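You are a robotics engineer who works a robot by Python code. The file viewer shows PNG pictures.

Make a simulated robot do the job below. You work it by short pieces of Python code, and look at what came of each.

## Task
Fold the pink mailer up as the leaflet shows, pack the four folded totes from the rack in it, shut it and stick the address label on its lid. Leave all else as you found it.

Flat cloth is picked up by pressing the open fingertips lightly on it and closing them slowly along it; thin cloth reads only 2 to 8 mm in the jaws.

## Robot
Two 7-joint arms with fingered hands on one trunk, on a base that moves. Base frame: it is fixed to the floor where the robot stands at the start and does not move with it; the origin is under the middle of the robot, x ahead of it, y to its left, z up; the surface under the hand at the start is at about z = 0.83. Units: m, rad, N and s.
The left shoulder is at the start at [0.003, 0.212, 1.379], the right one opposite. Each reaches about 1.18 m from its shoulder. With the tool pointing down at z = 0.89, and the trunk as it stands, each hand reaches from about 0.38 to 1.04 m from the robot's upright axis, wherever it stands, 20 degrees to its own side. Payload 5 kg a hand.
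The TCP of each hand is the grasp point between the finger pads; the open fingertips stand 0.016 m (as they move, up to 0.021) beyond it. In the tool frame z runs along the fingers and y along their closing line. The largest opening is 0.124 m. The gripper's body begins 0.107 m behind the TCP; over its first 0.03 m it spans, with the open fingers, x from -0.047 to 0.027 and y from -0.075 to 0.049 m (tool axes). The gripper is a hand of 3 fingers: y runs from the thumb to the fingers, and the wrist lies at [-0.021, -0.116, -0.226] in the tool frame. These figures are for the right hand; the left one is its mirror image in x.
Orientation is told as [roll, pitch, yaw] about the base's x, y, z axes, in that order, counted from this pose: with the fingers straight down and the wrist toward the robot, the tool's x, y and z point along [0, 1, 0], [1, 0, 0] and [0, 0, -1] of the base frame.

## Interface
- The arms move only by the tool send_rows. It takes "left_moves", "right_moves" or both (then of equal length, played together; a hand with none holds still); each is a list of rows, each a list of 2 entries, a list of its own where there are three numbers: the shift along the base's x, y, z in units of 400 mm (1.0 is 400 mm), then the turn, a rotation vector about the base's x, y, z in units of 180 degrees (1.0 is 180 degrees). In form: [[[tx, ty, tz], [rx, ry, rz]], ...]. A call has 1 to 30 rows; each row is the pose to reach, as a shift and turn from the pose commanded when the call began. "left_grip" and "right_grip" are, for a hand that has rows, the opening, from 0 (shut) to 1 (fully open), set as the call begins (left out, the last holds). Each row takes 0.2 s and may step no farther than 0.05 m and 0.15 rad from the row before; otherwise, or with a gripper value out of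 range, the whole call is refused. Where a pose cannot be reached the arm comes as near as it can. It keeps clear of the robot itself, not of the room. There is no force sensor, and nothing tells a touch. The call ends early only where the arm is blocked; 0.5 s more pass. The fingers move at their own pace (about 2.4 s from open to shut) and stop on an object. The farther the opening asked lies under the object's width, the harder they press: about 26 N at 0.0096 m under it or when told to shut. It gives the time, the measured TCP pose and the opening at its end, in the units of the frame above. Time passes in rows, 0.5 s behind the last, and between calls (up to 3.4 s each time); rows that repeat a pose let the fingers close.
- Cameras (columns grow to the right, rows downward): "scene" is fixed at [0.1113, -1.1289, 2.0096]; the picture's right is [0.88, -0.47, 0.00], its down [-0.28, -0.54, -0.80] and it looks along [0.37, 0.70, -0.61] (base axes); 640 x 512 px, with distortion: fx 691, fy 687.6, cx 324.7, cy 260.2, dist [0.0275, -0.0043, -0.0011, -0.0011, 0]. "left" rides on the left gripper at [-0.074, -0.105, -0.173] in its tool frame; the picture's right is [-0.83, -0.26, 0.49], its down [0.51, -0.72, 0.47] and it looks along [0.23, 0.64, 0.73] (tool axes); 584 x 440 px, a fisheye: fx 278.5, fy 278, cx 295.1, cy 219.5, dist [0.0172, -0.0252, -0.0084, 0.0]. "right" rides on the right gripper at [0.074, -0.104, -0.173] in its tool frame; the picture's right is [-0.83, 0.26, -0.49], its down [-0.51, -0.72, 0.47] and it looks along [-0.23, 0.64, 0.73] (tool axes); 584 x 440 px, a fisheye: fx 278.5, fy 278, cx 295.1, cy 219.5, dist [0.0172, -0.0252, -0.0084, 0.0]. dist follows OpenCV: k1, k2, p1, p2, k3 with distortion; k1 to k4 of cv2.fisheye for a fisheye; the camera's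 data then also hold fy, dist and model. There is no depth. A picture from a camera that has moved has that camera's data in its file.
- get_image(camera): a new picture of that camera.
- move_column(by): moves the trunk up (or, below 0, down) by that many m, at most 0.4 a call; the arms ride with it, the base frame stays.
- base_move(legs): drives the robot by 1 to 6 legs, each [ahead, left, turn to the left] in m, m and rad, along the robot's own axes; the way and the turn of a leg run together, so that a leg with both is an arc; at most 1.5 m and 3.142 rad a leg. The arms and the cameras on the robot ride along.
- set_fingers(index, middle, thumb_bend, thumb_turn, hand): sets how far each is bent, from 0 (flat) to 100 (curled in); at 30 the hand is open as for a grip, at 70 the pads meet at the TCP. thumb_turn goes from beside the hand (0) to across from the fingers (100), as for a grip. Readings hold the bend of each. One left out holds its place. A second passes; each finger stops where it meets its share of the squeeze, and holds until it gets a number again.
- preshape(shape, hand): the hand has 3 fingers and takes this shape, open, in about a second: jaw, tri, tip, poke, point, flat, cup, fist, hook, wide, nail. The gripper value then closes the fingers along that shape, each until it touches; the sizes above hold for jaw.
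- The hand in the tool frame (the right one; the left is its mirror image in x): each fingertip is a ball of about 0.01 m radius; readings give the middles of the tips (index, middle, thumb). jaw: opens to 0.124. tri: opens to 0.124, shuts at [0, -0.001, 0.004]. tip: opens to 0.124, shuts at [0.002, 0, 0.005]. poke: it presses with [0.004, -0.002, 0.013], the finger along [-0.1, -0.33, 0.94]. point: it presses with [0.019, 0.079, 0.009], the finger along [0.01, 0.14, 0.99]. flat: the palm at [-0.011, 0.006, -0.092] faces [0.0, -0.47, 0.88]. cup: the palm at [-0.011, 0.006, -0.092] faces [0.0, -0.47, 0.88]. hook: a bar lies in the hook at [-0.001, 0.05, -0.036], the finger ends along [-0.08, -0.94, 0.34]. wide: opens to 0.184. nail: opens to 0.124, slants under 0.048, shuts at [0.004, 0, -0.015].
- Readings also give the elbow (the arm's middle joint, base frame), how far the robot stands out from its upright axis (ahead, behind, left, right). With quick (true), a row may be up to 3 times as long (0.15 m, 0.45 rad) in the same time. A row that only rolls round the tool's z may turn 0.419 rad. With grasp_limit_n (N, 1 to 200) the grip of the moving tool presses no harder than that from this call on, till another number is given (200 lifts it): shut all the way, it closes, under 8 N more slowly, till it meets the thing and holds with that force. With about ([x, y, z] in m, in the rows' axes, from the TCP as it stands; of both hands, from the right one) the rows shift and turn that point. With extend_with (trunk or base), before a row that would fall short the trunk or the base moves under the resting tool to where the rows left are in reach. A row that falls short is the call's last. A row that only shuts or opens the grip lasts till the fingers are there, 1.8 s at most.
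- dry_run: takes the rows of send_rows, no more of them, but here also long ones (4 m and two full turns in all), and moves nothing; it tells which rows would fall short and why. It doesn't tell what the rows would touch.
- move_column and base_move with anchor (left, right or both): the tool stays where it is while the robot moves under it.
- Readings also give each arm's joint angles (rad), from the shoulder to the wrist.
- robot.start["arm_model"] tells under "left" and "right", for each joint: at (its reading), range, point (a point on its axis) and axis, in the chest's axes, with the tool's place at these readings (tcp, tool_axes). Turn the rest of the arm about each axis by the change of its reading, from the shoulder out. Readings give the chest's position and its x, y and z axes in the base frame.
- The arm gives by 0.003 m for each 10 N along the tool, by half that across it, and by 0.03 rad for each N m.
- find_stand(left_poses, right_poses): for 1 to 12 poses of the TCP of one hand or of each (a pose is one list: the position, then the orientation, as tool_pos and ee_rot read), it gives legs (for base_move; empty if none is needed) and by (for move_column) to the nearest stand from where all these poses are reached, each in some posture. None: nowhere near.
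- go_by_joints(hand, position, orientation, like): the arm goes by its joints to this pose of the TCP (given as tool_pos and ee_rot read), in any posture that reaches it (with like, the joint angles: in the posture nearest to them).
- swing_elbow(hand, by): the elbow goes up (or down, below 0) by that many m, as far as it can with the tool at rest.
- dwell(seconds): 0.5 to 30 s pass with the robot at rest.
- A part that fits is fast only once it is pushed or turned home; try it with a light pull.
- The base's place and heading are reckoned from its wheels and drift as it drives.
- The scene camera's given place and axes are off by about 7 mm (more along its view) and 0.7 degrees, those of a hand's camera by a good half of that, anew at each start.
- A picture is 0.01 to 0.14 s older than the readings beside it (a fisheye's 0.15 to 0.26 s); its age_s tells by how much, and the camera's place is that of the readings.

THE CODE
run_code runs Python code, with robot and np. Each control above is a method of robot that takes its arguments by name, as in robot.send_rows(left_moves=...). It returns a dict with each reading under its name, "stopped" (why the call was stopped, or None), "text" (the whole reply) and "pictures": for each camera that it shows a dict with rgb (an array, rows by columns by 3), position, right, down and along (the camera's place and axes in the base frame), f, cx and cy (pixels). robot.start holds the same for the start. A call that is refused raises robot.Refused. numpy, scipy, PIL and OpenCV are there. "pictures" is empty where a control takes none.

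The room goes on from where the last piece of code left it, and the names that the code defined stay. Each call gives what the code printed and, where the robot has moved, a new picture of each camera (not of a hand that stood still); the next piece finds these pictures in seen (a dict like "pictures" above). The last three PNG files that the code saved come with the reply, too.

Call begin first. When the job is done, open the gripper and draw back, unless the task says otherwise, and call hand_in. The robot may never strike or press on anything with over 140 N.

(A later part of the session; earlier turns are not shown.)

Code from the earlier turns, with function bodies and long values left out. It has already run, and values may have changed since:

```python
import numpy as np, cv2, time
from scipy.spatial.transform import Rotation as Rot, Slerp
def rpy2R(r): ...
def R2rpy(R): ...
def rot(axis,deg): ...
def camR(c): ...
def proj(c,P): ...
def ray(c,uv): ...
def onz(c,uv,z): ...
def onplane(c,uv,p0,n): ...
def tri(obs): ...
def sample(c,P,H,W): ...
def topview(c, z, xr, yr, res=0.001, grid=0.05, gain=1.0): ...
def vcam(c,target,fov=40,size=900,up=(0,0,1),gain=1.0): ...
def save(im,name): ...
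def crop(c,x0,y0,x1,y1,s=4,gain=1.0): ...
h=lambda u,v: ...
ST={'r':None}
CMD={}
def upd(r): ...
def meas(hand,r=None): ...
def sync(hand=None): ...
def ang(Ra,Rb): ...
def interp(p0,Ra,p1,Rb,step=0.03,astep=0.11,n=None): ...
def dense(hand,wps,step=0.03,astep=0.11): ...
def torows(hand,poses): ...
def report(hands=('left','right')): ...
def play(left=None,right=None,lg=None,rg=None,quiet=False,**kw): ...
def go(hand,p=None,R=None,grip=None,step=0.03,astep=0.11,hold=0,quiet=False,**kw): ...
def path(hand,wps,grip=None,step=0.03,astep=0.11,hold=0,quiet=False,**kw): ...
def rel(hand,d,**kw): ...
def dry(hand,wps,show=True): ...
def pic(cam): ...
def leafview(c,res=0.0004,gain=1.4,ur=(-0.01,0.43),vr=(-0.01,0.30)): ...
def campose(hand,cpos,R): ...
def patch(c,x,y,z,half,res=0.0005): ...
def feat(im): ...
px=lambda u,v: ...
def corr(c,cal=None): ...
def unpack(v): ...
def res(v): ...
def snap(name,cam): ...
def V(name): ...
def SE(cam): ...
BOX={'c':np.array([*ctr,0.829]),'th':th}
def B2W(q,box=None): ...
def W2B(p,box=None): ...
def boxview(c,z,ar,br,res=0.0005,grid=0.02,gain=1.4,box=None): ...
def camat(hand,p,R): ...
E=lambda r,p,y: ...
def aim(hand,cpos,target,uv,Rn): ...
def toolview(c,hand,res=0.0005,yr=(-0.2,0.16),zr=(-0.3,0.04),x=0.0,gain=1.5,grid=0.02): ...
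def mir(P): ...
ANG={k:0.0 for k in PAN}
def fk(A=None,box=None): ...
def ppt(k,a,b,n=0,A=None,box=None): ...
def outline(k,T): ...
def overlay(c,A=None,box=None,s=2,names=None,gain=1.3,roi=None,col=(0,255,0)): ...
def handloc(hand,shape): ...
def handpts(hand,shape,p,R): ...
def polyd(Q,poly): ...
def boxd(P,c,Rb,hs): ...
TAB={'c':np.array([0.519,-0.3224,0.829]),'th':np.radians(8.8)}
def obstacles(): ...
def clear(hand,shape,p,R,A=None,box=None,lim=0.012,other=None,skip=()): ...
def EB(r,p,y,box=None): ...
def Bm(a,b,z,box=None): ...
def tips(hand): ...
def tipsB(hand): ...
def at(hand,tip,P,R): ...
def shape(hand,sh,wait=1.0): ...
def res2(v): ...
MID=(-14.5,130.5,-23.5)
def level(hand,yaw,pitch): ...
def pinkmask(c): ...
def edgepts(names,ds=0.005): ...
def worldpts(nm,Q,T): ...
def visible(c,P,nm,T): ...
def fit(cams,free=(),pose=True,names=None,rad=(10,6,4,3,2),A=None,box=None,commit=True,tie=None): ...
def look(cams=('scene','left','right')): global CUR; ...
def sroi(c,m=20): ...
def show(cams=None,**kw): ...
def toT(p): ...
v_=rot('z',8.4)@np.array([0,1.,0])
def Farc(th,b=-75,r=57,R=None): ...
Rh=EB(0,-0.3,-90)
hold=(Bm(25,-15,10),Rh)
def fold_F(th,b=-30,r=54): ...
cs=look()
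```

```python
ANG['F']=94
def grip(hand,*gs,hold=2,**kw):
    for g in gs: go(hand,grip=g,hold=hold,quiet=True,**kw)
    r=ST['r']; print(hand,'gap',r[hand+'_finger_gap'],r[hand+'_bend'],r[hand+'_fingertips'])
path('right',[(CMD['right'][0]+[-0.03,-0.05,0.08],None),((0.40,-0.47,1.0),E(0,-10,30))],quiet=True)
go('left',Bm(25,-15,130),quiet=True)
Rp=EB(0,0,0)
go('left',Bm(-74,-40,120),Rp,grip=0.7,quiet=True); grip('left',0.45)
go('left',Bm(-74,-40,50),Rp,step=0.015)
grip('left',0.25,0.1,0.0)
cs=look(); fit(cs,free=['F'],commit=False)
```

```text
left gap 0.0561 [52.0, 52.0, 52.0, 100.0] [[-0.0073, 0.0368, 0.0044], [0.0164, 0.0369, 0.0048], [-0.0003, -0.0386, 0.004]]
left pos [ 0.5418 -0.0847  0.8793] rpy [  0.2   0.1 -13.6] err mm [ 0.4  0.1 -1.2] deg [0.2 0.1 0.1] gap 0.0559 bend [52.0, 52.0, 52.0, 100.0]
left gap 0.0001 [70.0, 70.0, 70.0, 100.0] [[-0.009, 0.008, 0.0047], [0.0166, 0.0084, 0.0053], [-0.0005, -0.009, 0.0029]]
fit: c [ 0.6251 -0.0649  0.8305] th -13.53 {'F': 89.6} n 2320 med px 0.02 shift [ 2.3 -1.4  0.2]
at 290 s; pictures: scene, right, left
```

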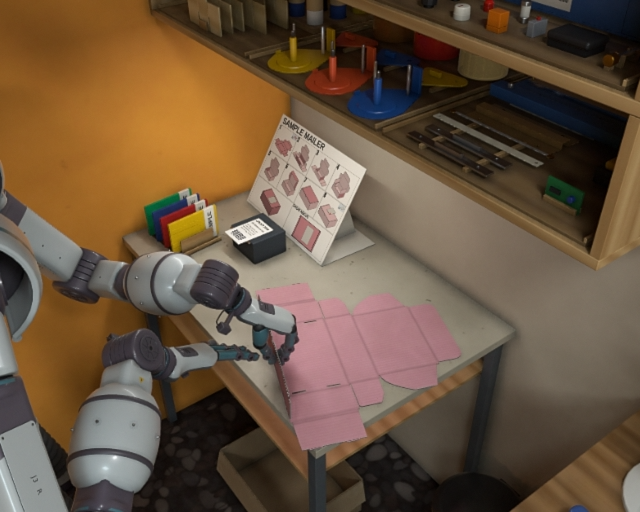

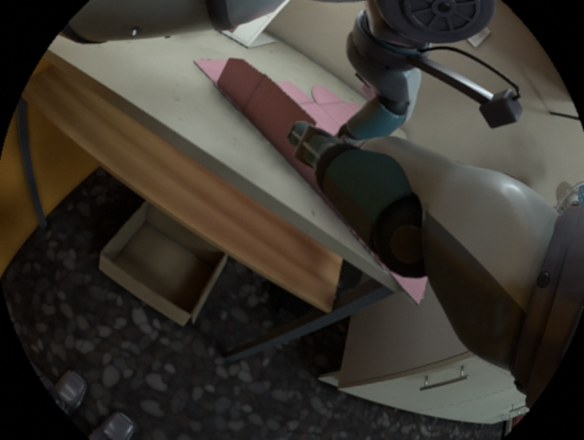

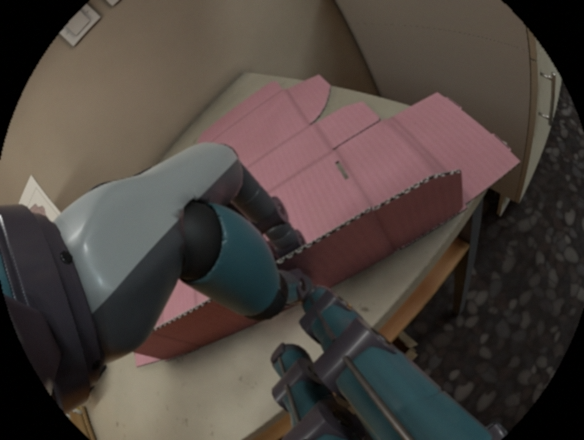

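```python
report(); print(ST['r']['text']); print(CMD['right'][0], np.degrees(R2rpy(CMD['right'][1])))
r=robot.dry_run(right_moves=[[[0,0,0],[0,0,0]]]); print(r['text']); print(r.keys())
```

```text
left pos [ 0.5417 -0.086   0.8802] rpy [  0.2   0.  -13.6] err mm [ 0.3 -1.2 -0.3] deg [ 0.2 -0.   0.1] gap 0.0001 bend [70.0, 70.0, 70.0, 100.0]
right pos [ 0.3549 -0.1117  0.8912] rpy [ 0.2 -4.8 11.2] err mm [ -45.1  358.3 -108.8] deg [ -1.7   4.9 -18.7] gap 0.0001 bend [0.0, 0.0, 32.0, 0.0]
clock: 289.6
left_tool_pos: [0.5417, -0.086, 0.8802]
left_ee_rot: [0.003, 0.0, -0.237]
left_finger_gap: 0.0001
left_shape: jaw
left_bend: [70.0, 70.0, 70.0, 100.0]
left_fingertips: [[-0.009, 0.008, 0.0047], [0.0166, 0.0084, 0.0053], [-0.0005, -0.009, 0.0029]]
left_joint angles: [0.545, 0.29, -0.913, 1.972, 0.093, -1.508, 0.752]
left_elbow: [0.2162, 0.3216, 0.9647]
right_tool_pos: [0.3549, -0.1117, 0.8912]
right_ee_rot: [0.003, -0.084, 0.196]
right_finger_gap: 0.0001
right_shape: flat
right_bend: [0.0, 0.0, 32.0, 0.0]
right_fingertips: [[0.0156, 0.119, -0.0297], [-0.0151, 0.1304, -0.0235], [0.0525, 0.0688, -0.0583]]
right_joint angles: [0.049, 0.789, -0.735, 2.508, -0.035, -1.347, 0.873]
right_elbow: [0.0068, -0.5319, 1.0234]
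left joints allow a turn about the tool's z of: [4.189, -0.698]
trunk travel left (down, up): [-0.563, 0.0]
robot x, y, heading: [-0.0001, -0.0026, -0.005]
stands out: [0.606, 0.26, 0.406, 0.627]
chest position: [-0.0169, -0.0001, 1.3815]
chest axes: [[0.9932, 0.0, -0.1165], [0.0, 1.0, 0.0], [0.1165, 0.0, 0.9932]]
[ 0.4  -0.47  1.  ] [  0. -10.  30.]
every row is in reach
right fingertips at the last pose, as now bent (base frame): [[0.463, -0.074, 0.933], [0.481, -0.102, 0.928], [0.405, -0.049, 0.957]]
dict_keys(['stopped', 'text', 'every row is in reach', 'right fingertips at the last pose, as now bent (base frame)', 'pictures'])
at 290 s; pictures: scene
```

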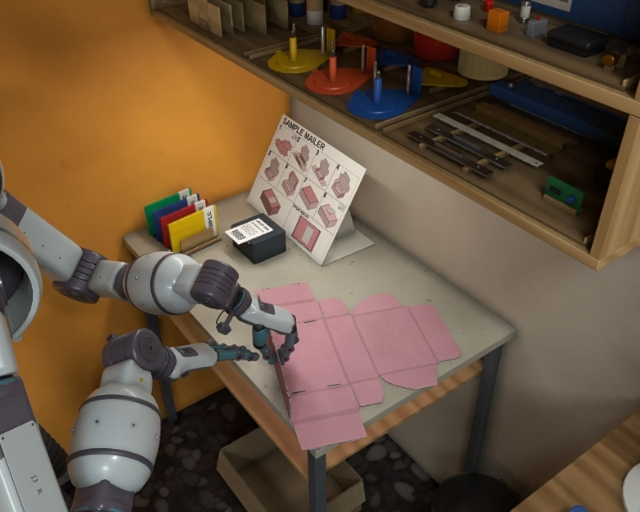

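```python
lib5=r'''
class Halt(Exception): pass
STD=('clock','left_','right_','trunk travel','robot x','stands out','chest ','left joints allow','right joints allow')
def extra(r): return [l for l in r['text'].split('\n') if l.strip() and not l.startswith(STD)]
def play(left=None,right=None,lg=None,rg=None,quiet=False,tol=0.018,**kw):
    seqs={k:list(v) for k,v in (('left',left),('right',right)) if v is not None}
    n=max(len(v) for v in seqs.values())
    for k,v in seqs.items():
        while len(v)<n: v.append(v[-1] if v else CMD[k])
    i=0
    while i<n:
        a=dict(kw); j=min(n,i+30)
        for k,v in seqs.items():
            for m in range(i,j):
                if ang(CMD[k][1],v[m][1])>2.9: j=m; break
        for k,v in seqs.items(): a[k+'_moves']=torows(k,v[i:j])
        if i==0:
            if lg is not None: a['left_grip']=float(lg)
            if rg is not None: a['right_grip']=float(rg)
        r=upd(robot.send_rows(**a)); ex=extra(r)
        if ex: print('NOTE:',ex)
        bad=bool(r['stopped']) or any('short' in l for l in ex)
        for k,v in seqs.items():
            p,R=meas(k)
            if np.linalg.norm(p-v[j-1][0])>tol or ang(R,v[j-1][1])>0.12: bad=True
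        if bad:
            print('HALT:',r['stopped'])
            for k in seqs:
                print(k,'aim',seqs[k][j-1][0].round(4),np.degrees(R2rpy(seqs[k][j-1][1])).round(1),'at',r[k+'_tool_pos'],np.degrees(r[k+'_ee_rot']).round(1),r[k+'_joint angles']); sync(k)
            raise Halt()
        for k,v in seqs.items(): CMD[k]=v[j-1]
        i=j
    if not quiet: report(list(seqs))
    return True
def okdry(hand,wps):
    r=dry(hand,wps,False); good='every row is in reach' in r['text']
    if not good: print('DRY',hand,r['text'])
    return good
def spath(hand,wps,**kw):
    wps=[(np.array(p,float),CMD[hand][1] if R is None else R) for p,R in wps]
    if not okdry(hand,wps): raise Halt()
    return path(hand,wps,**kw)
def sgo(hand,p,R=None,**kw): return spath(hand,[(p,R)],**kw)
'''
open('lib5.py','w').write(lib5); exec(lib5)
sync('right')
w1=at('right',MID,(0.46,-0.15,0.935),E(0,-5,35)); w2=at('right',MID,(0.47,-0.35,0.97),E(0,-10,60)); w3=at('right',MID,(0.50,-0.50,1.0),E(0,-15,70))
for w in (CMD['right'],w1,w2): print(clear('right','flat',*w,other=('shut',*CMD['left']),lim=0.03))
spath('right',[w1,w2,w3],step=0.02)
```

```text
{'other': (9.8, 'middle-thumb')}
{}
{}
DRY right right hand would fall short: row 1 (row 1: joint 4 at its end (1 is at the shoulder); short by 0.079 m and 0.332 rad; another posture of the arm reaches the last pose; with extend_with the robot looks for a place from which the rows are in reach)
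right fingertips at the last pose, as now bent (base frame): [[0.464, -0.502, 1.005], [0.498, -0.501, 1.003], [0.411, -0.542, 1.019]]
Traceback (most recent call last):
  File "code34", line 50, in <module>
    spath('right',[w1,w2,w3],step=0.02)
    ~~~~~^^^^^^^^^^^^^^^^^^^^^^^^^^^^^^
Halt
at 290 s; pictures: scene
```

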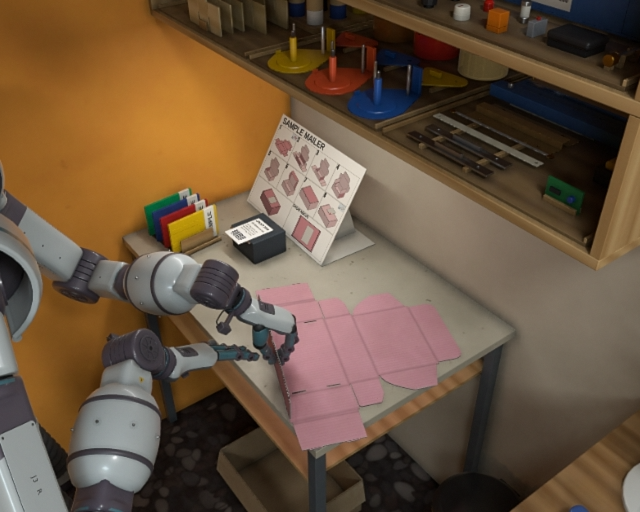

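```python
lib6=r'''
AM=robot.start['arm_model']
def chest():
    r=ST['r']; return np.array(r['chest position']),np.array(r['chest axes']).T
def armfk(hand,q,ch=None):
    m=AM[hand]; R=np.eye(3); t=np.zeros(3); pts=[]; axs=[]
    for i in range(7):
        a=np.array(m['axis'][i]); a=a/np.linalg.norm(a); p=np.array(m['point'][i]); pts.append(R@p+t); axs.append(R@a)
        Ri=Rot.from_rotvec(a*(q[i]-m['at'][i])).as_matrix(); t=t+R@(p-Ri@p); R=R@Ri
    c,C=ch or chest()
    return c+C@(R@np.array(m['tcp'])+t),C@R@np.array(m['tool_axes']).T,np.array(pts)@C.T+c,np.array(axs)@C.T
def ik(hand,p,R,q0=None,it=60,ch=None):
    q=np.array(ST['r'][hand+'_joint angles'] if q0 is None else q0,float); lo,hi=np.array(AM[hand]['range']).T
    for _ in range(it):
        pp,RR,pts,axs=armfk(hand,q,ch); e=np.concatenate([p-pp,0.3*Rot.from_matrix(R@RR.T).as_rotvec()])
        J=np.vstack([np.cross(axs,pp-pts).T,0.3*axs.T]); Jp=J.T@np.linalg.inv(J@J.T+1e-4*np.eye(6))
        g=np.clip(lo+0.35-q,0,None)-np.clip(q-hi+0.35,0,None)
        dq=Jp@e+(np.eye(7)-Jp@J)@g*0.3; dq*=min(1,0.25/(np.abs(dq).max()+1e-9)); q=np.clip(q+dq,lo,hi)
        if np.abs(dq).max()<1e-3: break
    pp,RR,pts,axs=armfk(hand,q,ch)
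    return q,np.linalg.norm(p-pp)+0.3*ang(R,RR),pts
def iktrace(hand,wps,q0=None,start=None):
    p,R=start or CMD[hand]; q=q0; lo,hi=np.array(AM[hand]['range']).T
    for w in wps:
        worst=0; mg=9
        for pp,RR in interp(p,R,np.array(w[0]),w[1],0.04,0.2):
            q,e,pts=ik(hand,pp,RR,q,15); worst=max(worst,e); mg=min(mg,np.minimum(q-lo,hi-q).min())
        print('  q',q.round(2),'err %.3f margin %.2f'%(worst,mg),'elbow',pts[3].round(2),'wrist',pts[5].round(2)); p,R=np.array(w[0]),w[1]
    return q
'''
open('lib6.py','w').write(lib6); exec(lib6)
for h_ in ('left','right'):
    p,R,pts,_=armfk(h_,ST['r'][h_+'_joint angles']); print(p.round(4),np.degrees(R2rpy(R)).round(1),pts[3].round(3),pts[5].round(3),pts[6].round(3))
w1=at('right',MID,(0.465,-0.15,0.925),E(0,-22,30)); w2=at('right',MID,(0.47,-0.35,0.95),E(0,-25,60)); w3=at('right',MID,(0.52,-0.48,0.98),E(0,-25,75))
iktrace('right',[w1,w2,w3])
for w in interp(*CMD['right'],*w1,n=4)+[w2]: print(clear('right','flat',*w,other=('shut',*CMD['left']),lim=0.02))
spath('right',[w1,w2,w3],step=0.02)
```

```text
[ 0.5419 -0.0845  0.8798] [  0.2   0.1 -13.6] [0.217 0.321 0.964] [ 0.435 -0.038  1.106] [ 0.467 -0.045  1.062]
[ 0.3546 -0.1117  0.8921] [ 0.2 -4.9 11.2] [ 0.006 -0.534  1.024] [ 0.227 -0.16   1.107] [ 0.263 -0.152  1.066]
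  q [-0.28  1.13 -0.53  2.35 -0.31 -0.48  1.06] err 0.000 margin 0.03 elbow [-0.05 -0.64  1.17] wrist [ 0.21 -0.31  1.02]
  q [-0.64  1.4   0.07  1.81 -0.35  0.66  1.16] err 0.000 margin 0.21 elbow [-0.02 -0.68  1.3 ] wrist [ 0.32 -0.62  1.03]
  q [ 0.2   1.24 -0.36  1.25 -0.69  1.37  1.29] err 0.000 margin 0.64 elbow [ 0.05 -0.66  1.22] wrist [ 0.45 -0.78  1.06]
{'other': (18.7, 'middle-thumb')}
{'other': (29.8, 'middle-thumb')}
{}
{}
{}
right pos [ 0.4753 -0.5802  0.9055] rpy [  0.1 -25.1  75.1] err mm [-2.7  0.7  1.9] deg [0.1 0.1 0.1] gap 0.0001 bend [0.0, 0.0, 32.0, 0.0]
at 296 s; pictures: scene, right
```

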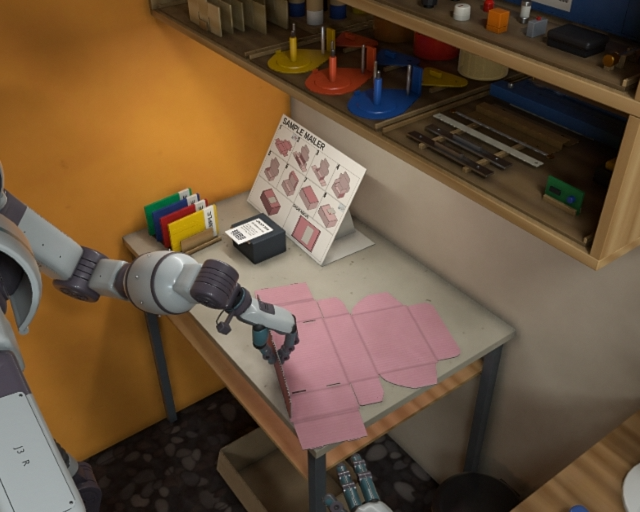

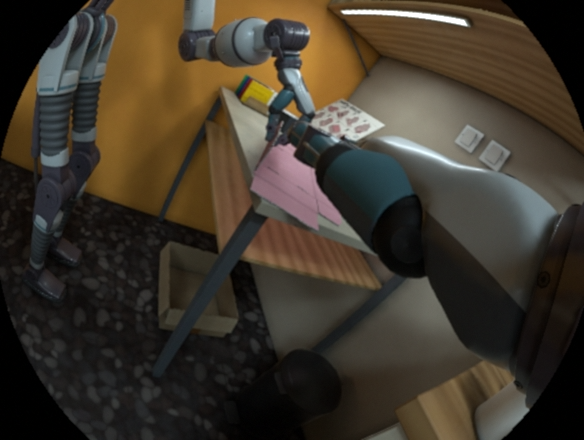

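```python
print('cab back corner',tri([(V('r1'),(374,52)),(V('r2'),(412,27)),(V('r3'),(409,90))]))
print('fan base',tri([(V('r1'),(443,113)),(V('r2'),(490,107))]), 'fan hub',tri([(V('r1'),(522,83)),(V('r3'),(561,128))]))
zc=tri([(V('r1'),(374,52)),(V('r2'),(412,27)),(V('r3'),(409,90))])[0][2]
print(onz(V('s0'),[(640,414),(515,512)],zc), onz(V('r0'),[(477,423),(478,365)],zc))
cs=look(); ANG['F']=90; fit(cs,free=['F'],rad=(5,3,2)); print(toT(BOX['c']))
dd=-0.112*v_
sgo('left',CMD['left'][0]+dd,step=0.01)
BOX['c']=BOX['c']+dd
cs=look(); fit(cs,free=['F']); print(toT(BOX['c']),[toT(Bm(a,-100,0))[1] for a in (113,150,175,200)]); show(['scene','right'])
```

```text
cab back corner (array([ 1.18352204, -0.5981872 ,  0.89441445]), [[-0.1, -0.2], [-1.0, 0.8], [1.0, -0.4]])
fan base (array([ 1.00502185, -0.79293849,  0.91163595]), [[-0.6, 0.7], [0.7, -0.7]]) fan hub (array([ 0.92552298, -0.76594108,  1.17790666]), [[-0.9, -0.2], [0.9, 0.2]])
[[ 1.12619746 -0.60362526  0.89441445]
 [ 0.74920067 -0.65721993  0.89441445]] [[ 0.57460641 -0.63077113  0.89441445]
 [ 0.71761879 -0.6063244   0.89441445]]
fit: c [ 0.6243 -0.0624  0.8305] th -13.20 {'F': 90.3} n 2501 med px 0.48 shift [1.6 1.1 0.5]
[143.4 243.3   0. ]
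left pos [ 0.5584 -0.1965  0.8792] rpy [  0.2   0.1 -13.5] err mm [ 0.6 -0.9 -1.3] deg [0.2 0.1 0.2] gap 0.0001 bend [70.0, 71.0, 70.0, 100.0]
fit: c [ 0.6391 -0.1715  0.8305] th -9.94 {'F': 91.0} n 2426 med px 0.41 shift [-1.6  1.7  3.3]
[142.  133.2   0. ] [np.float64(2.7), np.float64(-8.9), np.float64(-16.8), np.float64(-24.7)]
at 299 s; pictures: scene, left, o_scene.png, o_right.png
```

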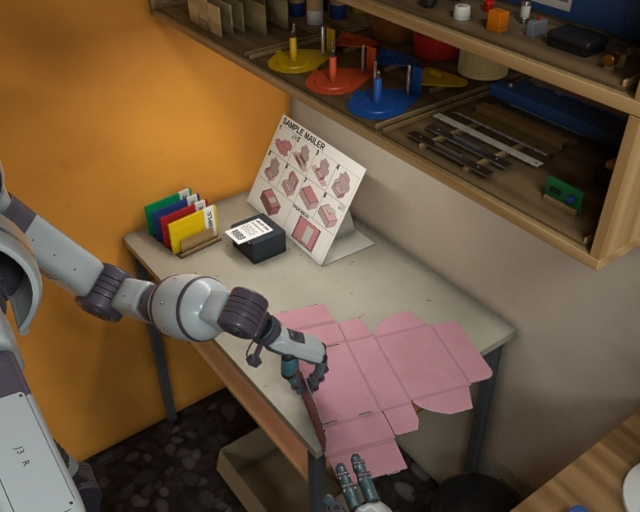

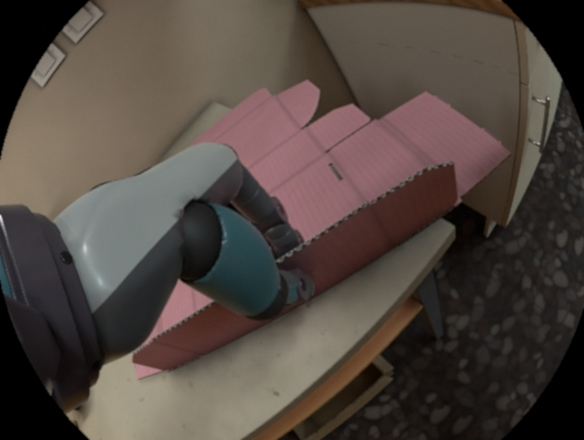

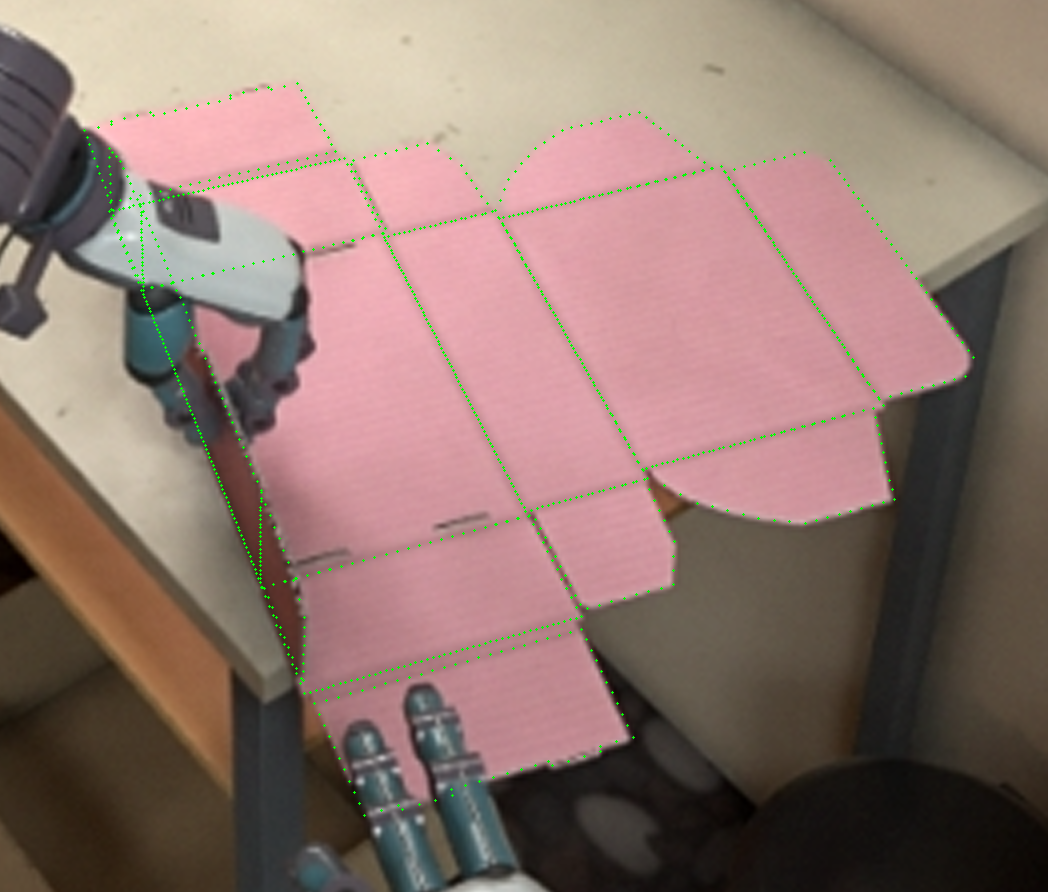

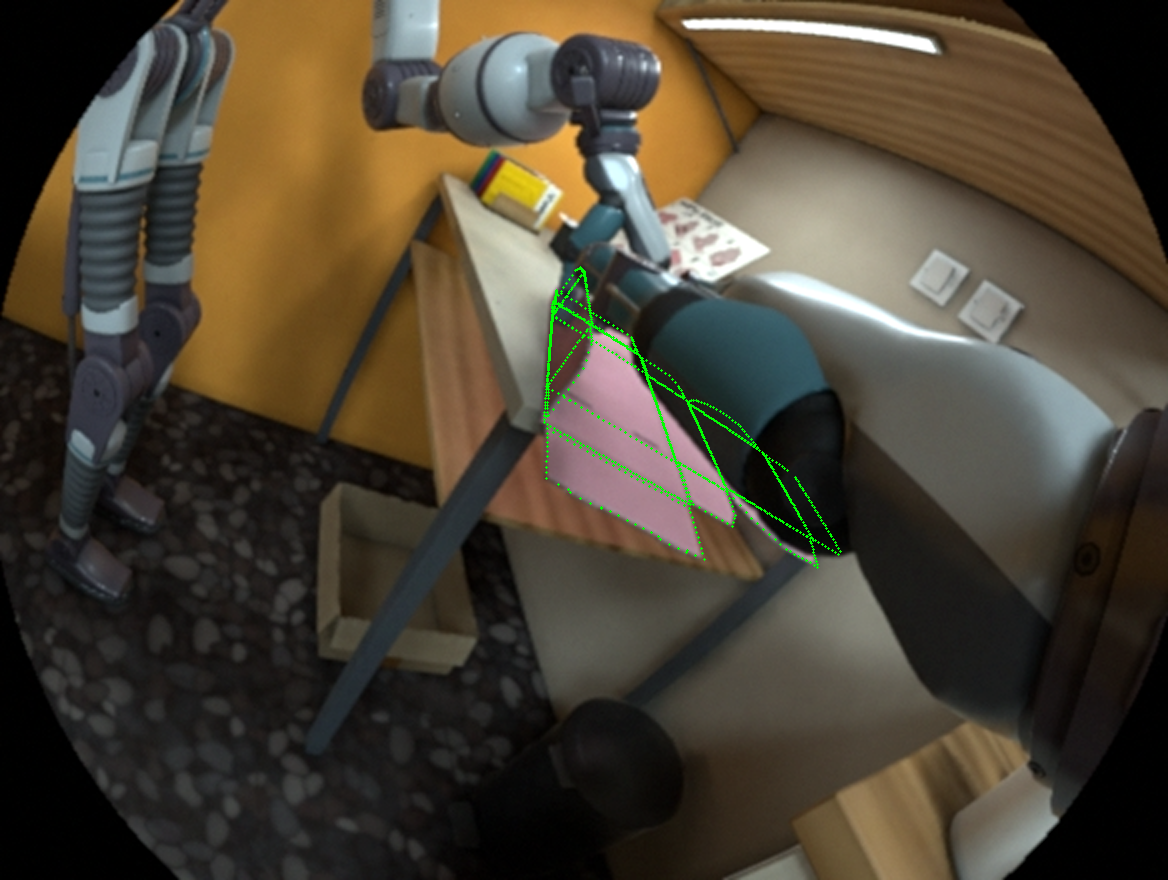

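```python
_ob0=obstacles
def obstacles():
    o=_ob0(); Rt=rot('z',8.4)
    o['cab']=(B2W([0.35,-0.36-0.4,-0.35],TAB),Rt,np.array([0.37,0.4,0.416]))
    o['mug']=(np.array([0.62,-0.80,0.95]),Rt,np.array([0.08,0.07,0.07]))
    o['fan']=(np.array([0.97,-0.79,1.1]),Rt,np.array([0.14,0.15,0.22]))
    return o
print(toT([1.1835,-0.598,0.894]),toT([0.749,-0.657,0.894]))
sgo('right',*at('right',MID,(0.47,-0.48,1.0),E(0,-25,45)))
def movebox(hand,c_new,th_new,step=0.01,astep=0.05,dz=0):
    p,R=CMD[hand]; n=int(max(np.linalg.norm(c_new-BOX['c'])/step,abs(th_new-BOX['th'])/astep,1))+1; seq=[]
    for s in np.linspace(0,1,n+1)[1:]:
        Rz=rot('z',np.degrees((th_new-BOX['th'])*s)); seq.append((BOX['c']+(c_new-BOX['c'])*s+Rz@(p-BOX['c']),Rz@R))
    if not okdry(hand,seq[2::3]+[seq[-1]]): raise Halt()
    play(**{hand:seq+[seq[-1]]}); BOX['c']=np.array(c_new); BOX['th']=th_new
movebox('left',B2W([0.135,0.18,0],TAB),np.radians(-53))
cs=look(); fit(cs,free=['F'],rad=(14,10,6,4,3,2)); print(toT(BOX['c']),[toT(Bm(a,-100,0))[:2] for a in (150,175,200)]); show(['scene'])
```

```text
[ 618.3 -368.3   63.5] [ 179.9 -363.2   63.5]
right pos [ 0.3815 -0.5444  0.9244] rpy [  0.1 -25.   45.1] err mm [-1.6  2.   0.8] deg [0.1 0.  0.2] gap 0.0001 bend [0.0, 0.0, 32.0, 0.0]
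left pos [ 0.5503 -0.0891  0.8807] rpy [ -0.2  -0.1 -56.7] err mm [ 0.9 -0.8  0.2] deg [-0.1  0.1  0. ] gap 0.0001 bend [70.0, 71.0, 70.0, 100.0]
fit: c [ 0.6241 -0.1251  0.8305] th -53.40 {'F': 93.7} n 3071 med px 0.50 shift [-1.2  1.1 -0.4]
[134.  181.2   0. ] [array([116.8,   1.8]), array([128.6, -20.3]), array([140.4, -42.3])]
at 305 s; pictures: scene, right, left, o_scene.png
```

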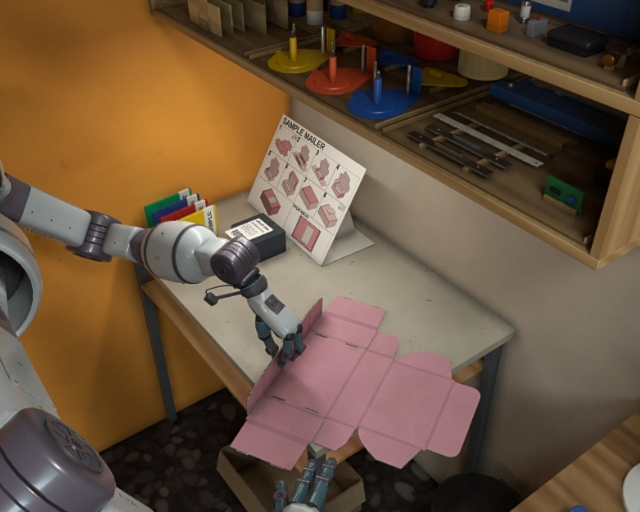

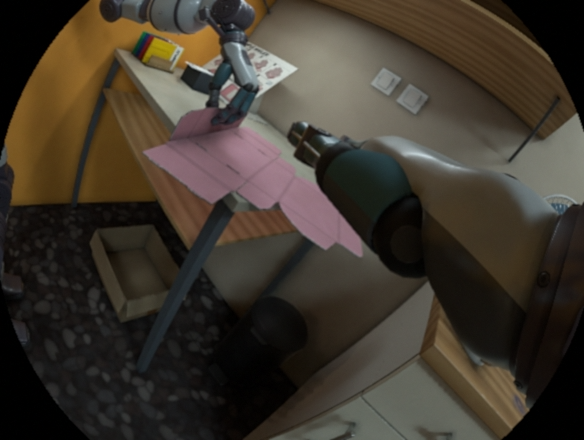

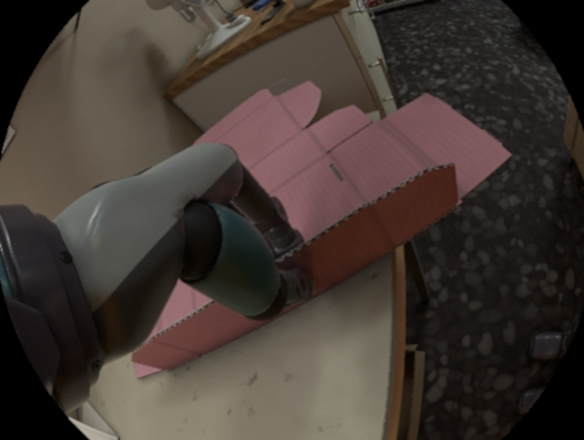

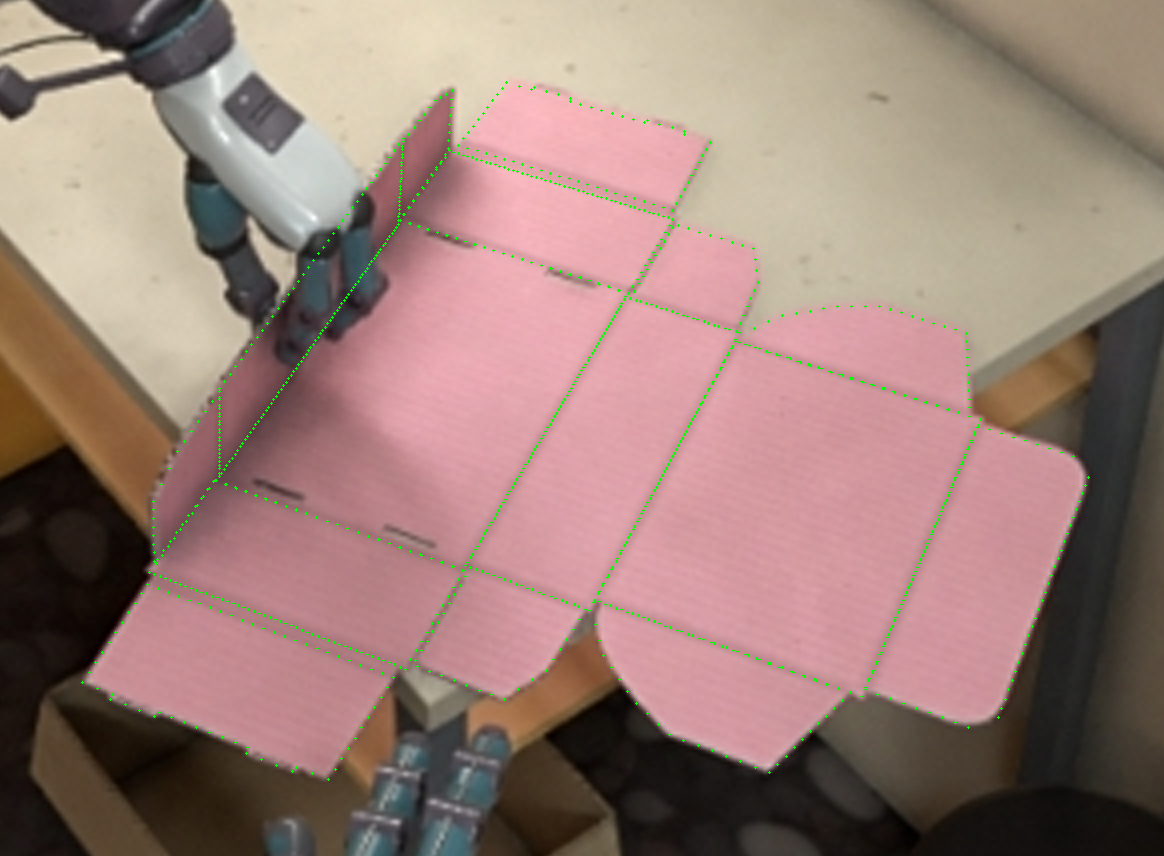

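```python
grip('left',0.15,0.4)
sgo('left',CMD['left'][0]+[0,0,0.16],quiet=True)
shape('left','flat',1.5)
cs=look(); fit(cs,free=['F'],rad=(5,3,2))
SAX=np.array([0,0.754,0.657]); SAX/=np.linalg.norm(SAX)
def frame(s_w,x_w,hand='right',s_t=None):
    s_t=SAX if s_t is None else np.array(s_t,float)/np.linalg.norm(s_t)
    s=np.array(s_w,float); s/=np.linalg.norm(s); x=np.array(x_w,float); x=x-s*(x@s); x/=np.linalg.norm(x)
    xt=np.array([1.,0,0])*(1 if hand=='right' else -1); xt=xt-s_t*(xt@s_t); xt/=np.linalg.norm(xt)
    return np.array([s,x,np.cross(s,x)]).T@np.array([s_t,xt,np.cross(s_t,xt)])
def Bd(v): return rot('z',np.degrees(BOX['th']))@np.array(v,float)
def Karc(th,phi=-40,gam=22,a=178,b=-92,n=-11.5):
    t=np.radians(th); nout=np.array([np.sin(t),0,-np.cos(t)]); g=np.radians(gam); f=np.radians(phi)
    R=frame(Bd(np.array([0,np.cos(g),0])-nout*np.sin(g)),Bd([np.cos(f),0,np.sin(f)]))
    return at('right',MID,ppt('lid',a,b,n,{'K':th}),R)
holdK=at('left',MID,Bm(32,-45,11.5),EB(0,10,0))
print('hold',clear('left','flat',*holdK,A={'K':130},lim=0.03))
iktrace('left',[holdK])
for phi in (-40,-70):
    print('phi',phi)
    for th in (-6,0,20,45,70,90,110,130): print(th,clear('right','flat',*Karc(th,phi),A={'K':max(0,th)},other=('flat',*holdK),lim=0.02))
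    iktrace('right',[Karc(th,phi) for th in (-6,45,90,130)])
```

```text
left gap 0.0504 [54.0, 54.0, 53.0, 100.0] [[-0.0086, 0.0339, 0.005], [0.0159, 0.034, 0.0049], [0.0007, -0.0357, 0.0034]]
left flat [0.0, 0.0, 70.0, 0.0] [[-0.0167, 0.1184, -0.0308], [0.0149, 0.1308, -0.0238], [-0.0514, 0.0687, -0.0578]]
fit: c [ 0.6239 -0.1252  0.8305] th -53.49 {'F': 92.9} n 3349 med px 0.51 shift [-0.2 -0.1 -0.1]
hold {'base': (-0.7, 'middle'), 'F': (2.5, 'thumb'), 'K': (13.1, 'middle'), 'lid': (9.9, 'palm1'), 'T': (7.3, 'flange'), 'eFR': (8.2, 'thumb'), 'wR': (29.5, 'thumb'), 'table': (1.1, 'middle')}
  q [ 0.73  0.41 -1.06  1.85  0.66 -1.31  0.18] err 0.000 margin 0.50 elbow [0.27 0.38 1.02] wrist [ 0.49 -0.01  1.08]
phi -40
-6 {'lid': (10.7, 'middle'), 'wR': (14.8, 'middle'), 'table': (8.2, 'middle')}
0 {'lid': (0.1, 'middle'), 'wR': (5.3, 'middle'), 'table': (9.7, 'middle')}
20 {'lid': (0.3, 'middle'), 'wR': (5.3, 'middle')}
45 {'lid': (0.6, 'middle'), 'wR': (5.3, 'middle')}
70 {'lid': (0.9, 'middle'), 'wR': (5.2, 'middle')}
90 {'lid': (1.1, 'middle'), 'wR': (5.2, 'middle')}
110 {'lid': (1.2, 'middle'), 'wR': (5.2, 'middle')}
130 {'K': (12.4, 'index'), 'lid': (1.3, 'middle'), 'eKR': (15.6, 'index'), 'wR': (5.2, 'middle'), 'other': (23.8, 'middle-index')}
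  q [ 0.44  0.8  -1.13  1.02  0.91  1.4  -2.28] err 0.000 margin 0.54 elbow [ 0.13 -0.53  1.05] wrist [ 0.41 -0.49  0.7 ]
  q [ 0.6   1.01 -1.24  1.22  0.72  1.28 -2.05] err 0.000 margin 0.66 elbow [ 0.14 -0.6   1.13] wrist [ 0.45 -0.55  0.82]
  q [ 0.69  1.23 -1.3   1.61  0.64  0.89 -1.97] err 0.000 margin 0.86 elbow [ 0.12 -0.65  1.22] wrist [ 0.44 -0.52  0.94]
  q [ 0.62  1.31 -1.23  1.93  0.88  0.46 -2.29] err 0.000 margin 0.58 elbow [ 0.09 -0.67  1.25] wrist [ 0.38 -0.44  1.  ]
phi -70
-6 {'lid': (10.9, 'middle'), 'wR': (14.9, 'middle'), 'table': (8.3, 'middle')}
0 {'lid': (0.4, 'middle'), 'wR': (5.3, 'middle'), 'table': (9.8, 'middle')}
20 {'lid': (0.6, 'middle'), 'wR': (5.2, 'middle'), 'table': (19.7, 'index')}
45 {'lid': (0.9, 'middle'), 'wR': (5.2, 'middle')}
70 {'lid': (1.1, 'middle'), 'wR': (5.2, 'middle')}
90 {'K': (16.8, 'index'), 'lid': (1.2, 'middle'), 'wR': (5.2, 'middle')}
110 {'K': (7.9, 'index'), 'lid': (1.3, 'middle'), 'eKR': (10.8, 'index'), 'wR': (5.2, 'middle')}
130 {'K': (-1.3, 'index'), 'lid': (-1.2, 'index'), 'eKR': (1.3, 'index'), 'wR': (-0.6, 'index'), 'other': (23.8, 'middle-index')}
  q [ 0.4   0.77 -1.02  1.    0.86  1.27 -1.73] err 0.000 margin 0.63 elbow [ 0.12 -0.52  1.03] wrist [ 0.41 -0.49  0.7 ]
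  q [ 0.55  0.99 -1.14  1.2   0.68  1.15 -1.47] err 0.000 margin 0.79 elbow [ 0.14 -0.59  1.12] wrist [ 0.46 -0.56  0.82]
  q [ 0.62  1.21 -1.2   1.59  0.61  0.77 -1.44] err 0.000 margin 0.92 elbow [ 0.11 -0.65  1.21] wrist [ 0.44 -0.53  0.94]
  q [ 0.48  1.29 -1.06  1.92  0.88  0.34 -1.82] err 0.000 margin 0.59 elbow [ 0.08 -0.66  1.23] wrist [ 0.39 -0.45  1.  ]
at 312 s; pictures: scene, left
```

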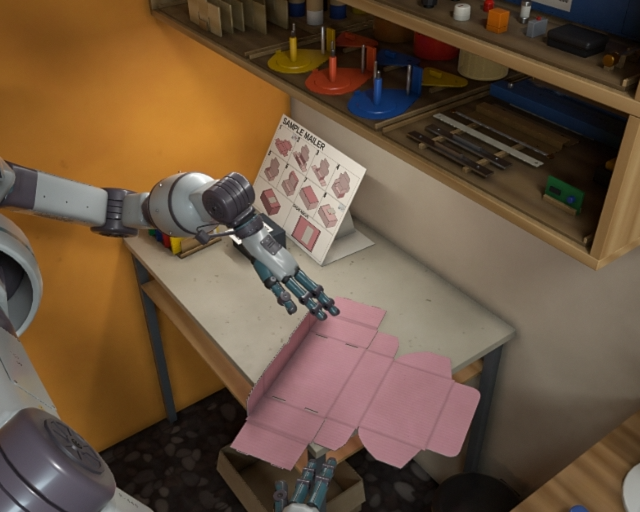

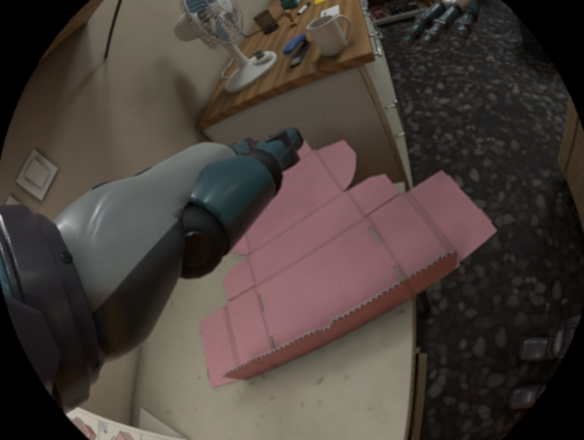

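```python
ANG['F']=93
RK=EB(-14,10,0)
for z in (11.5,2): print('hold',clear('left','flat',*at('left',MID,Bm(30,-55,z),RK),A={'K':125},lim=0.02))
sgo('left',*at('left',MID,Bm(30,-55,70),RK),quiet=True)
sgo('left',*at('left',MID,Bm(30,-55,18),RK),step=0.015,quiet=True)
go('left',*at('left',MID,Bm(30,-55,0),RK),step=0.004,hold=1); print(tipsB('left'))
R_=Karc(0)[1]
wa=at('right',MID,Bm(178,-235,120),Karc(70)[1]); wb=at('right',MID,Bm(178,-225,-35),R_); wc=at('right',MID,Bm(178,-130,-28),R_); wd=Karc(-6)
p,R=CMD['right']
for w in (wa,wb,wc,wd):
    for q in interp(p,R,*w,n=6):
        cl=clear('right','flat',*q,lim=0.02)
        if cl: print(cl)
    p,R=w; print('-')
spath('right',[wa,wb])
```

```text
hold {'base': (-0.7, 'middle'), 'F': (12.3, 'thumb'), 'K': (19.6, 'index'), 'eFR': (18.6, 'thumb'), 'table': (1.1, 'middle')}
hold {'base': (-10.2, 'middle'), 'F': (4.2, 'thumb'), 'eFR': (13.0, 'thumb'), 'table': (-8.4, 'middle')}
left pos [ 0.5047 -0.0902  0.8381] rpy [-13.8   8.4 -53.2] err mm [ 1.5 -2.3  3.9] deg [-1.2 -1.2  0.3] gap 0.0002 bend [0.0, 0.0, 70.0, 0.0]
[[  23.   -83.2   23.9]
 [  35.9  -54.6   10.6]
 [ -21.  -110.7   65.2]]
-
-
{'wR': (18.7, 'middle')}
{'wR': (17.5, 'middle')}
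-
{'wR': (16.4, 'middle')}
{'lid': (17.3, 'middle'), 'wR': (15.2, 'middle')}
{'lid': (14.4, 'middle'), 'wR': (14.1, 'middle'), 'table': (17.9, 'middle')}
{'lid': (12.9, 'middle'), 'wR': (13.0, 'middle'), 'table': (14.6, 'middle')}
{'lid': (11.8, 'middle'), 'wR': (13.3, 'middle'), 'table': (11.4, 'middle')}
{'lid': (10.7, 'middle'), 'wR': (14.8, 'middle'), 'table': (8.2, 'middle')}
-
right pos [ 0.5069 -0.526   0.8353] rpy [-144.7   11.5   60.9] err mm [-2.9 -1.6  3.4] deg [-0.1 -0.1  0.1] gap 0.0001 bend [0.0, 0.0, 32.0, 0.0]
at 324 s; pictures: scene, right, left
```

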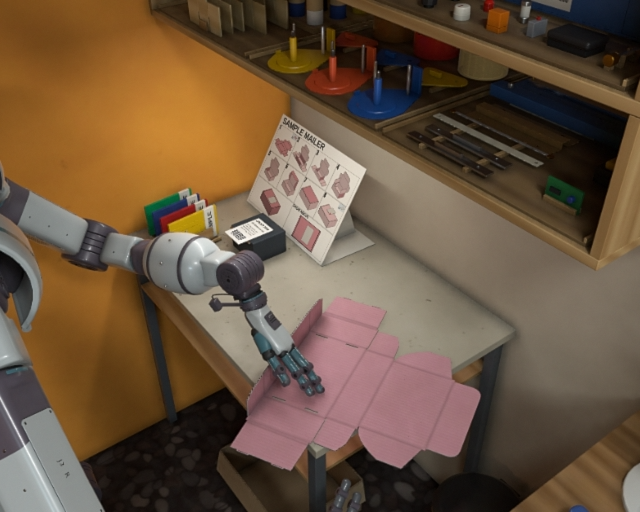

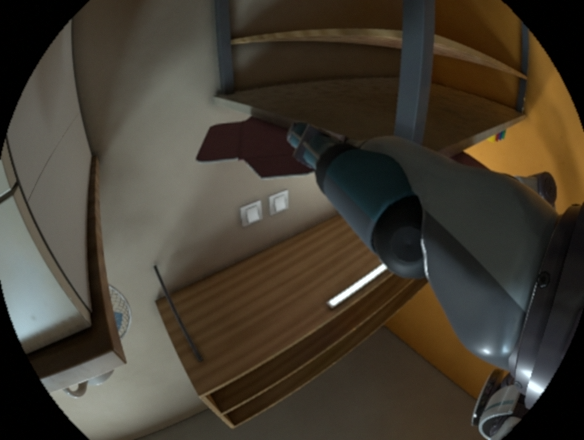

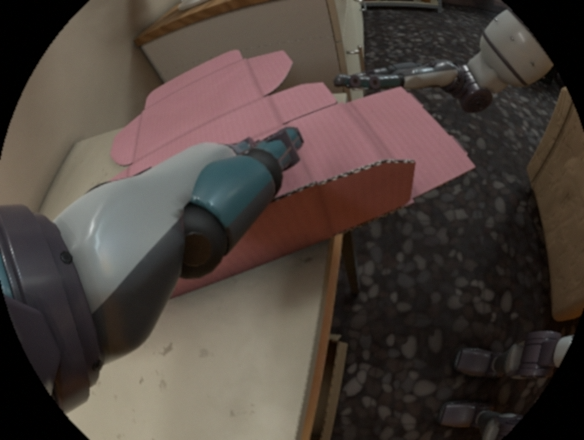

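```python
spath('right',[wc,wd],step=0.015,quiet=True)
play(right=[Karc(t) for t in list(range(-3,51,4))+[50,50]])
print(tipsB('right')[1],(W2B(ppt('lid',178,-92,-11.5,{'K':50}))*1000).round(1),ST['r']['right_fingertips']); report(['left'])
cs=look(); ANG.update(K=48,lid=0); fit(cs,free=['K','lid','T','wR'],rad=(14,10,6,4,3,2)); show(['scene','left'])
```

```text
right pos [ 0.641  -0.4257  0.9533] rpy [-141.3   19.3   78.6] err mm [-0.9 -1.3  0.9] deg [-0.6 -0.2 -0.3] gap 0.0001 bend [0.0, 1.0, 32.0, 0.0]
[152.  -94.3  71.6] [150.6 -92.   71.3] [[0.0156, 0.119, -0.0297], [-0.0153, 0.1295, -0.0236], [0.0525, 0.0688, -0.0583]]
left pos [ 0.5054 -0.0915  0.8396] rpy [-13.7   7.8 -53.3] err mm [ 2.2 -3.6  5.4] deg [-1.6 -1.6  0.2] gap 0.0002 bend [0.0, 0.0, 70.0, 0.0]
fit: c [ 0.6241 -0.1273  0.8305] th -53.67 {'K': 51.3, 'lid': -1.3, 'T': 2.9, 'wR': 2.1} n 2632 med px 0.50 shift [ 0.2 -2.1 -0.2]
at 331 s; pictures: scene, right, o_scene.png, o_left.png
```

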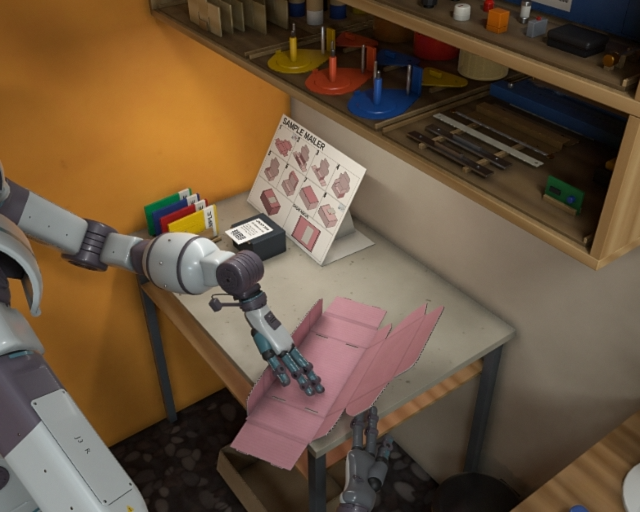

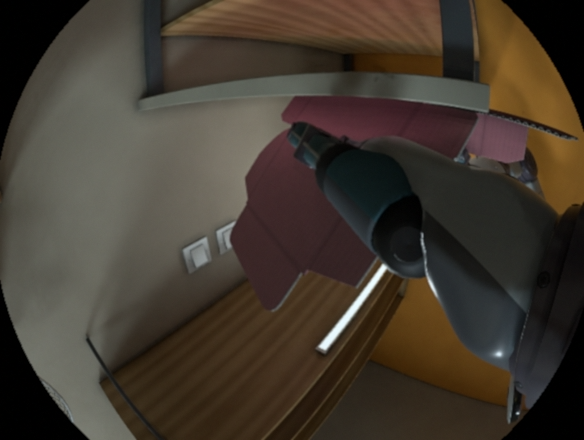

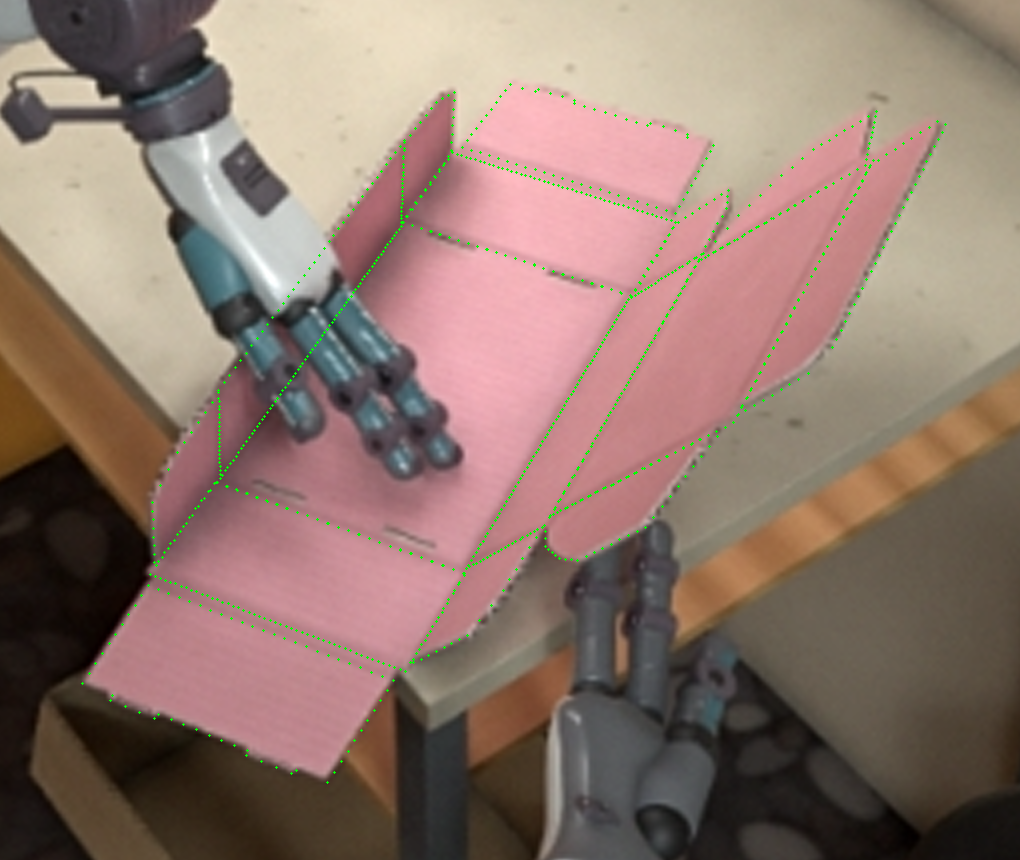

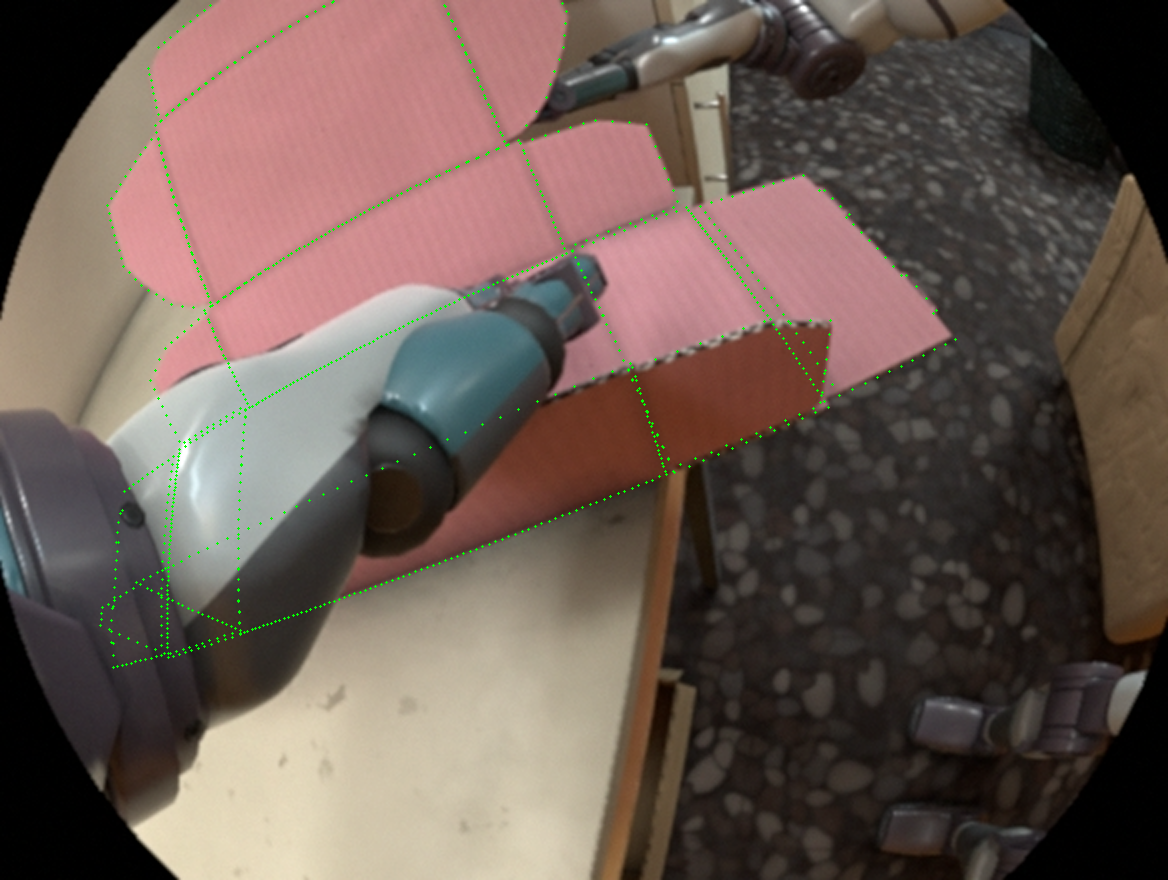

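```python
ths=np.linspace(54,119,18); bs=np.linspace(-90,-62,18)
seq=[Karc(t,a=172,b=max(b,-92)) for t,b in zip(ths,np.minimum(-92+(ths-50)*1.2,-62))]
for q,t in list(zip(seq,ths))[::4]: print(clear('right','flat',*q,A={'K':t,'lid':0,'T':0,'wR':0},other=('flat',*CMD['left'])))
assert okdry('right',seq[::3]+[seq[-1]])
play(right=seq+[seq[-1]])
cs=look(); ANG.update(K=117,lid=2,T=0,wR=0); fit(cs,free=['K','lid'],rad=(14,10,6,4,3,2)); show(['scene','left'])
```

```text
{'lid': (1.2, 'middle'), 'wR': (7.3, 'middle')}
{'lid': (1.3, 'middle')}
{'lid': (1.5, 'middle')}
{'lid': (1.6, 'middle')}
{'lid': (1.7, 'middle')}
right pos [ 0.6234 -0.3015  1.0013] rpy [-121.9   37.6   90.5] err mm [-3.1 -1.2  1.3] deg [-0.2  0.1  0.1] gap 0.0001 bend [0.0, 1.0, 32.0, 0.0]
fit: c [ 0.6245 -0.1281  0.8305] th -54.03 {'K': 119.6, 'lid': 1.0} n 1805 med px 0.47 shift [ 0.4 -0.7 -0.4]
at 335 s; pictures: scene, right, o_scene.png, o_left.png
```

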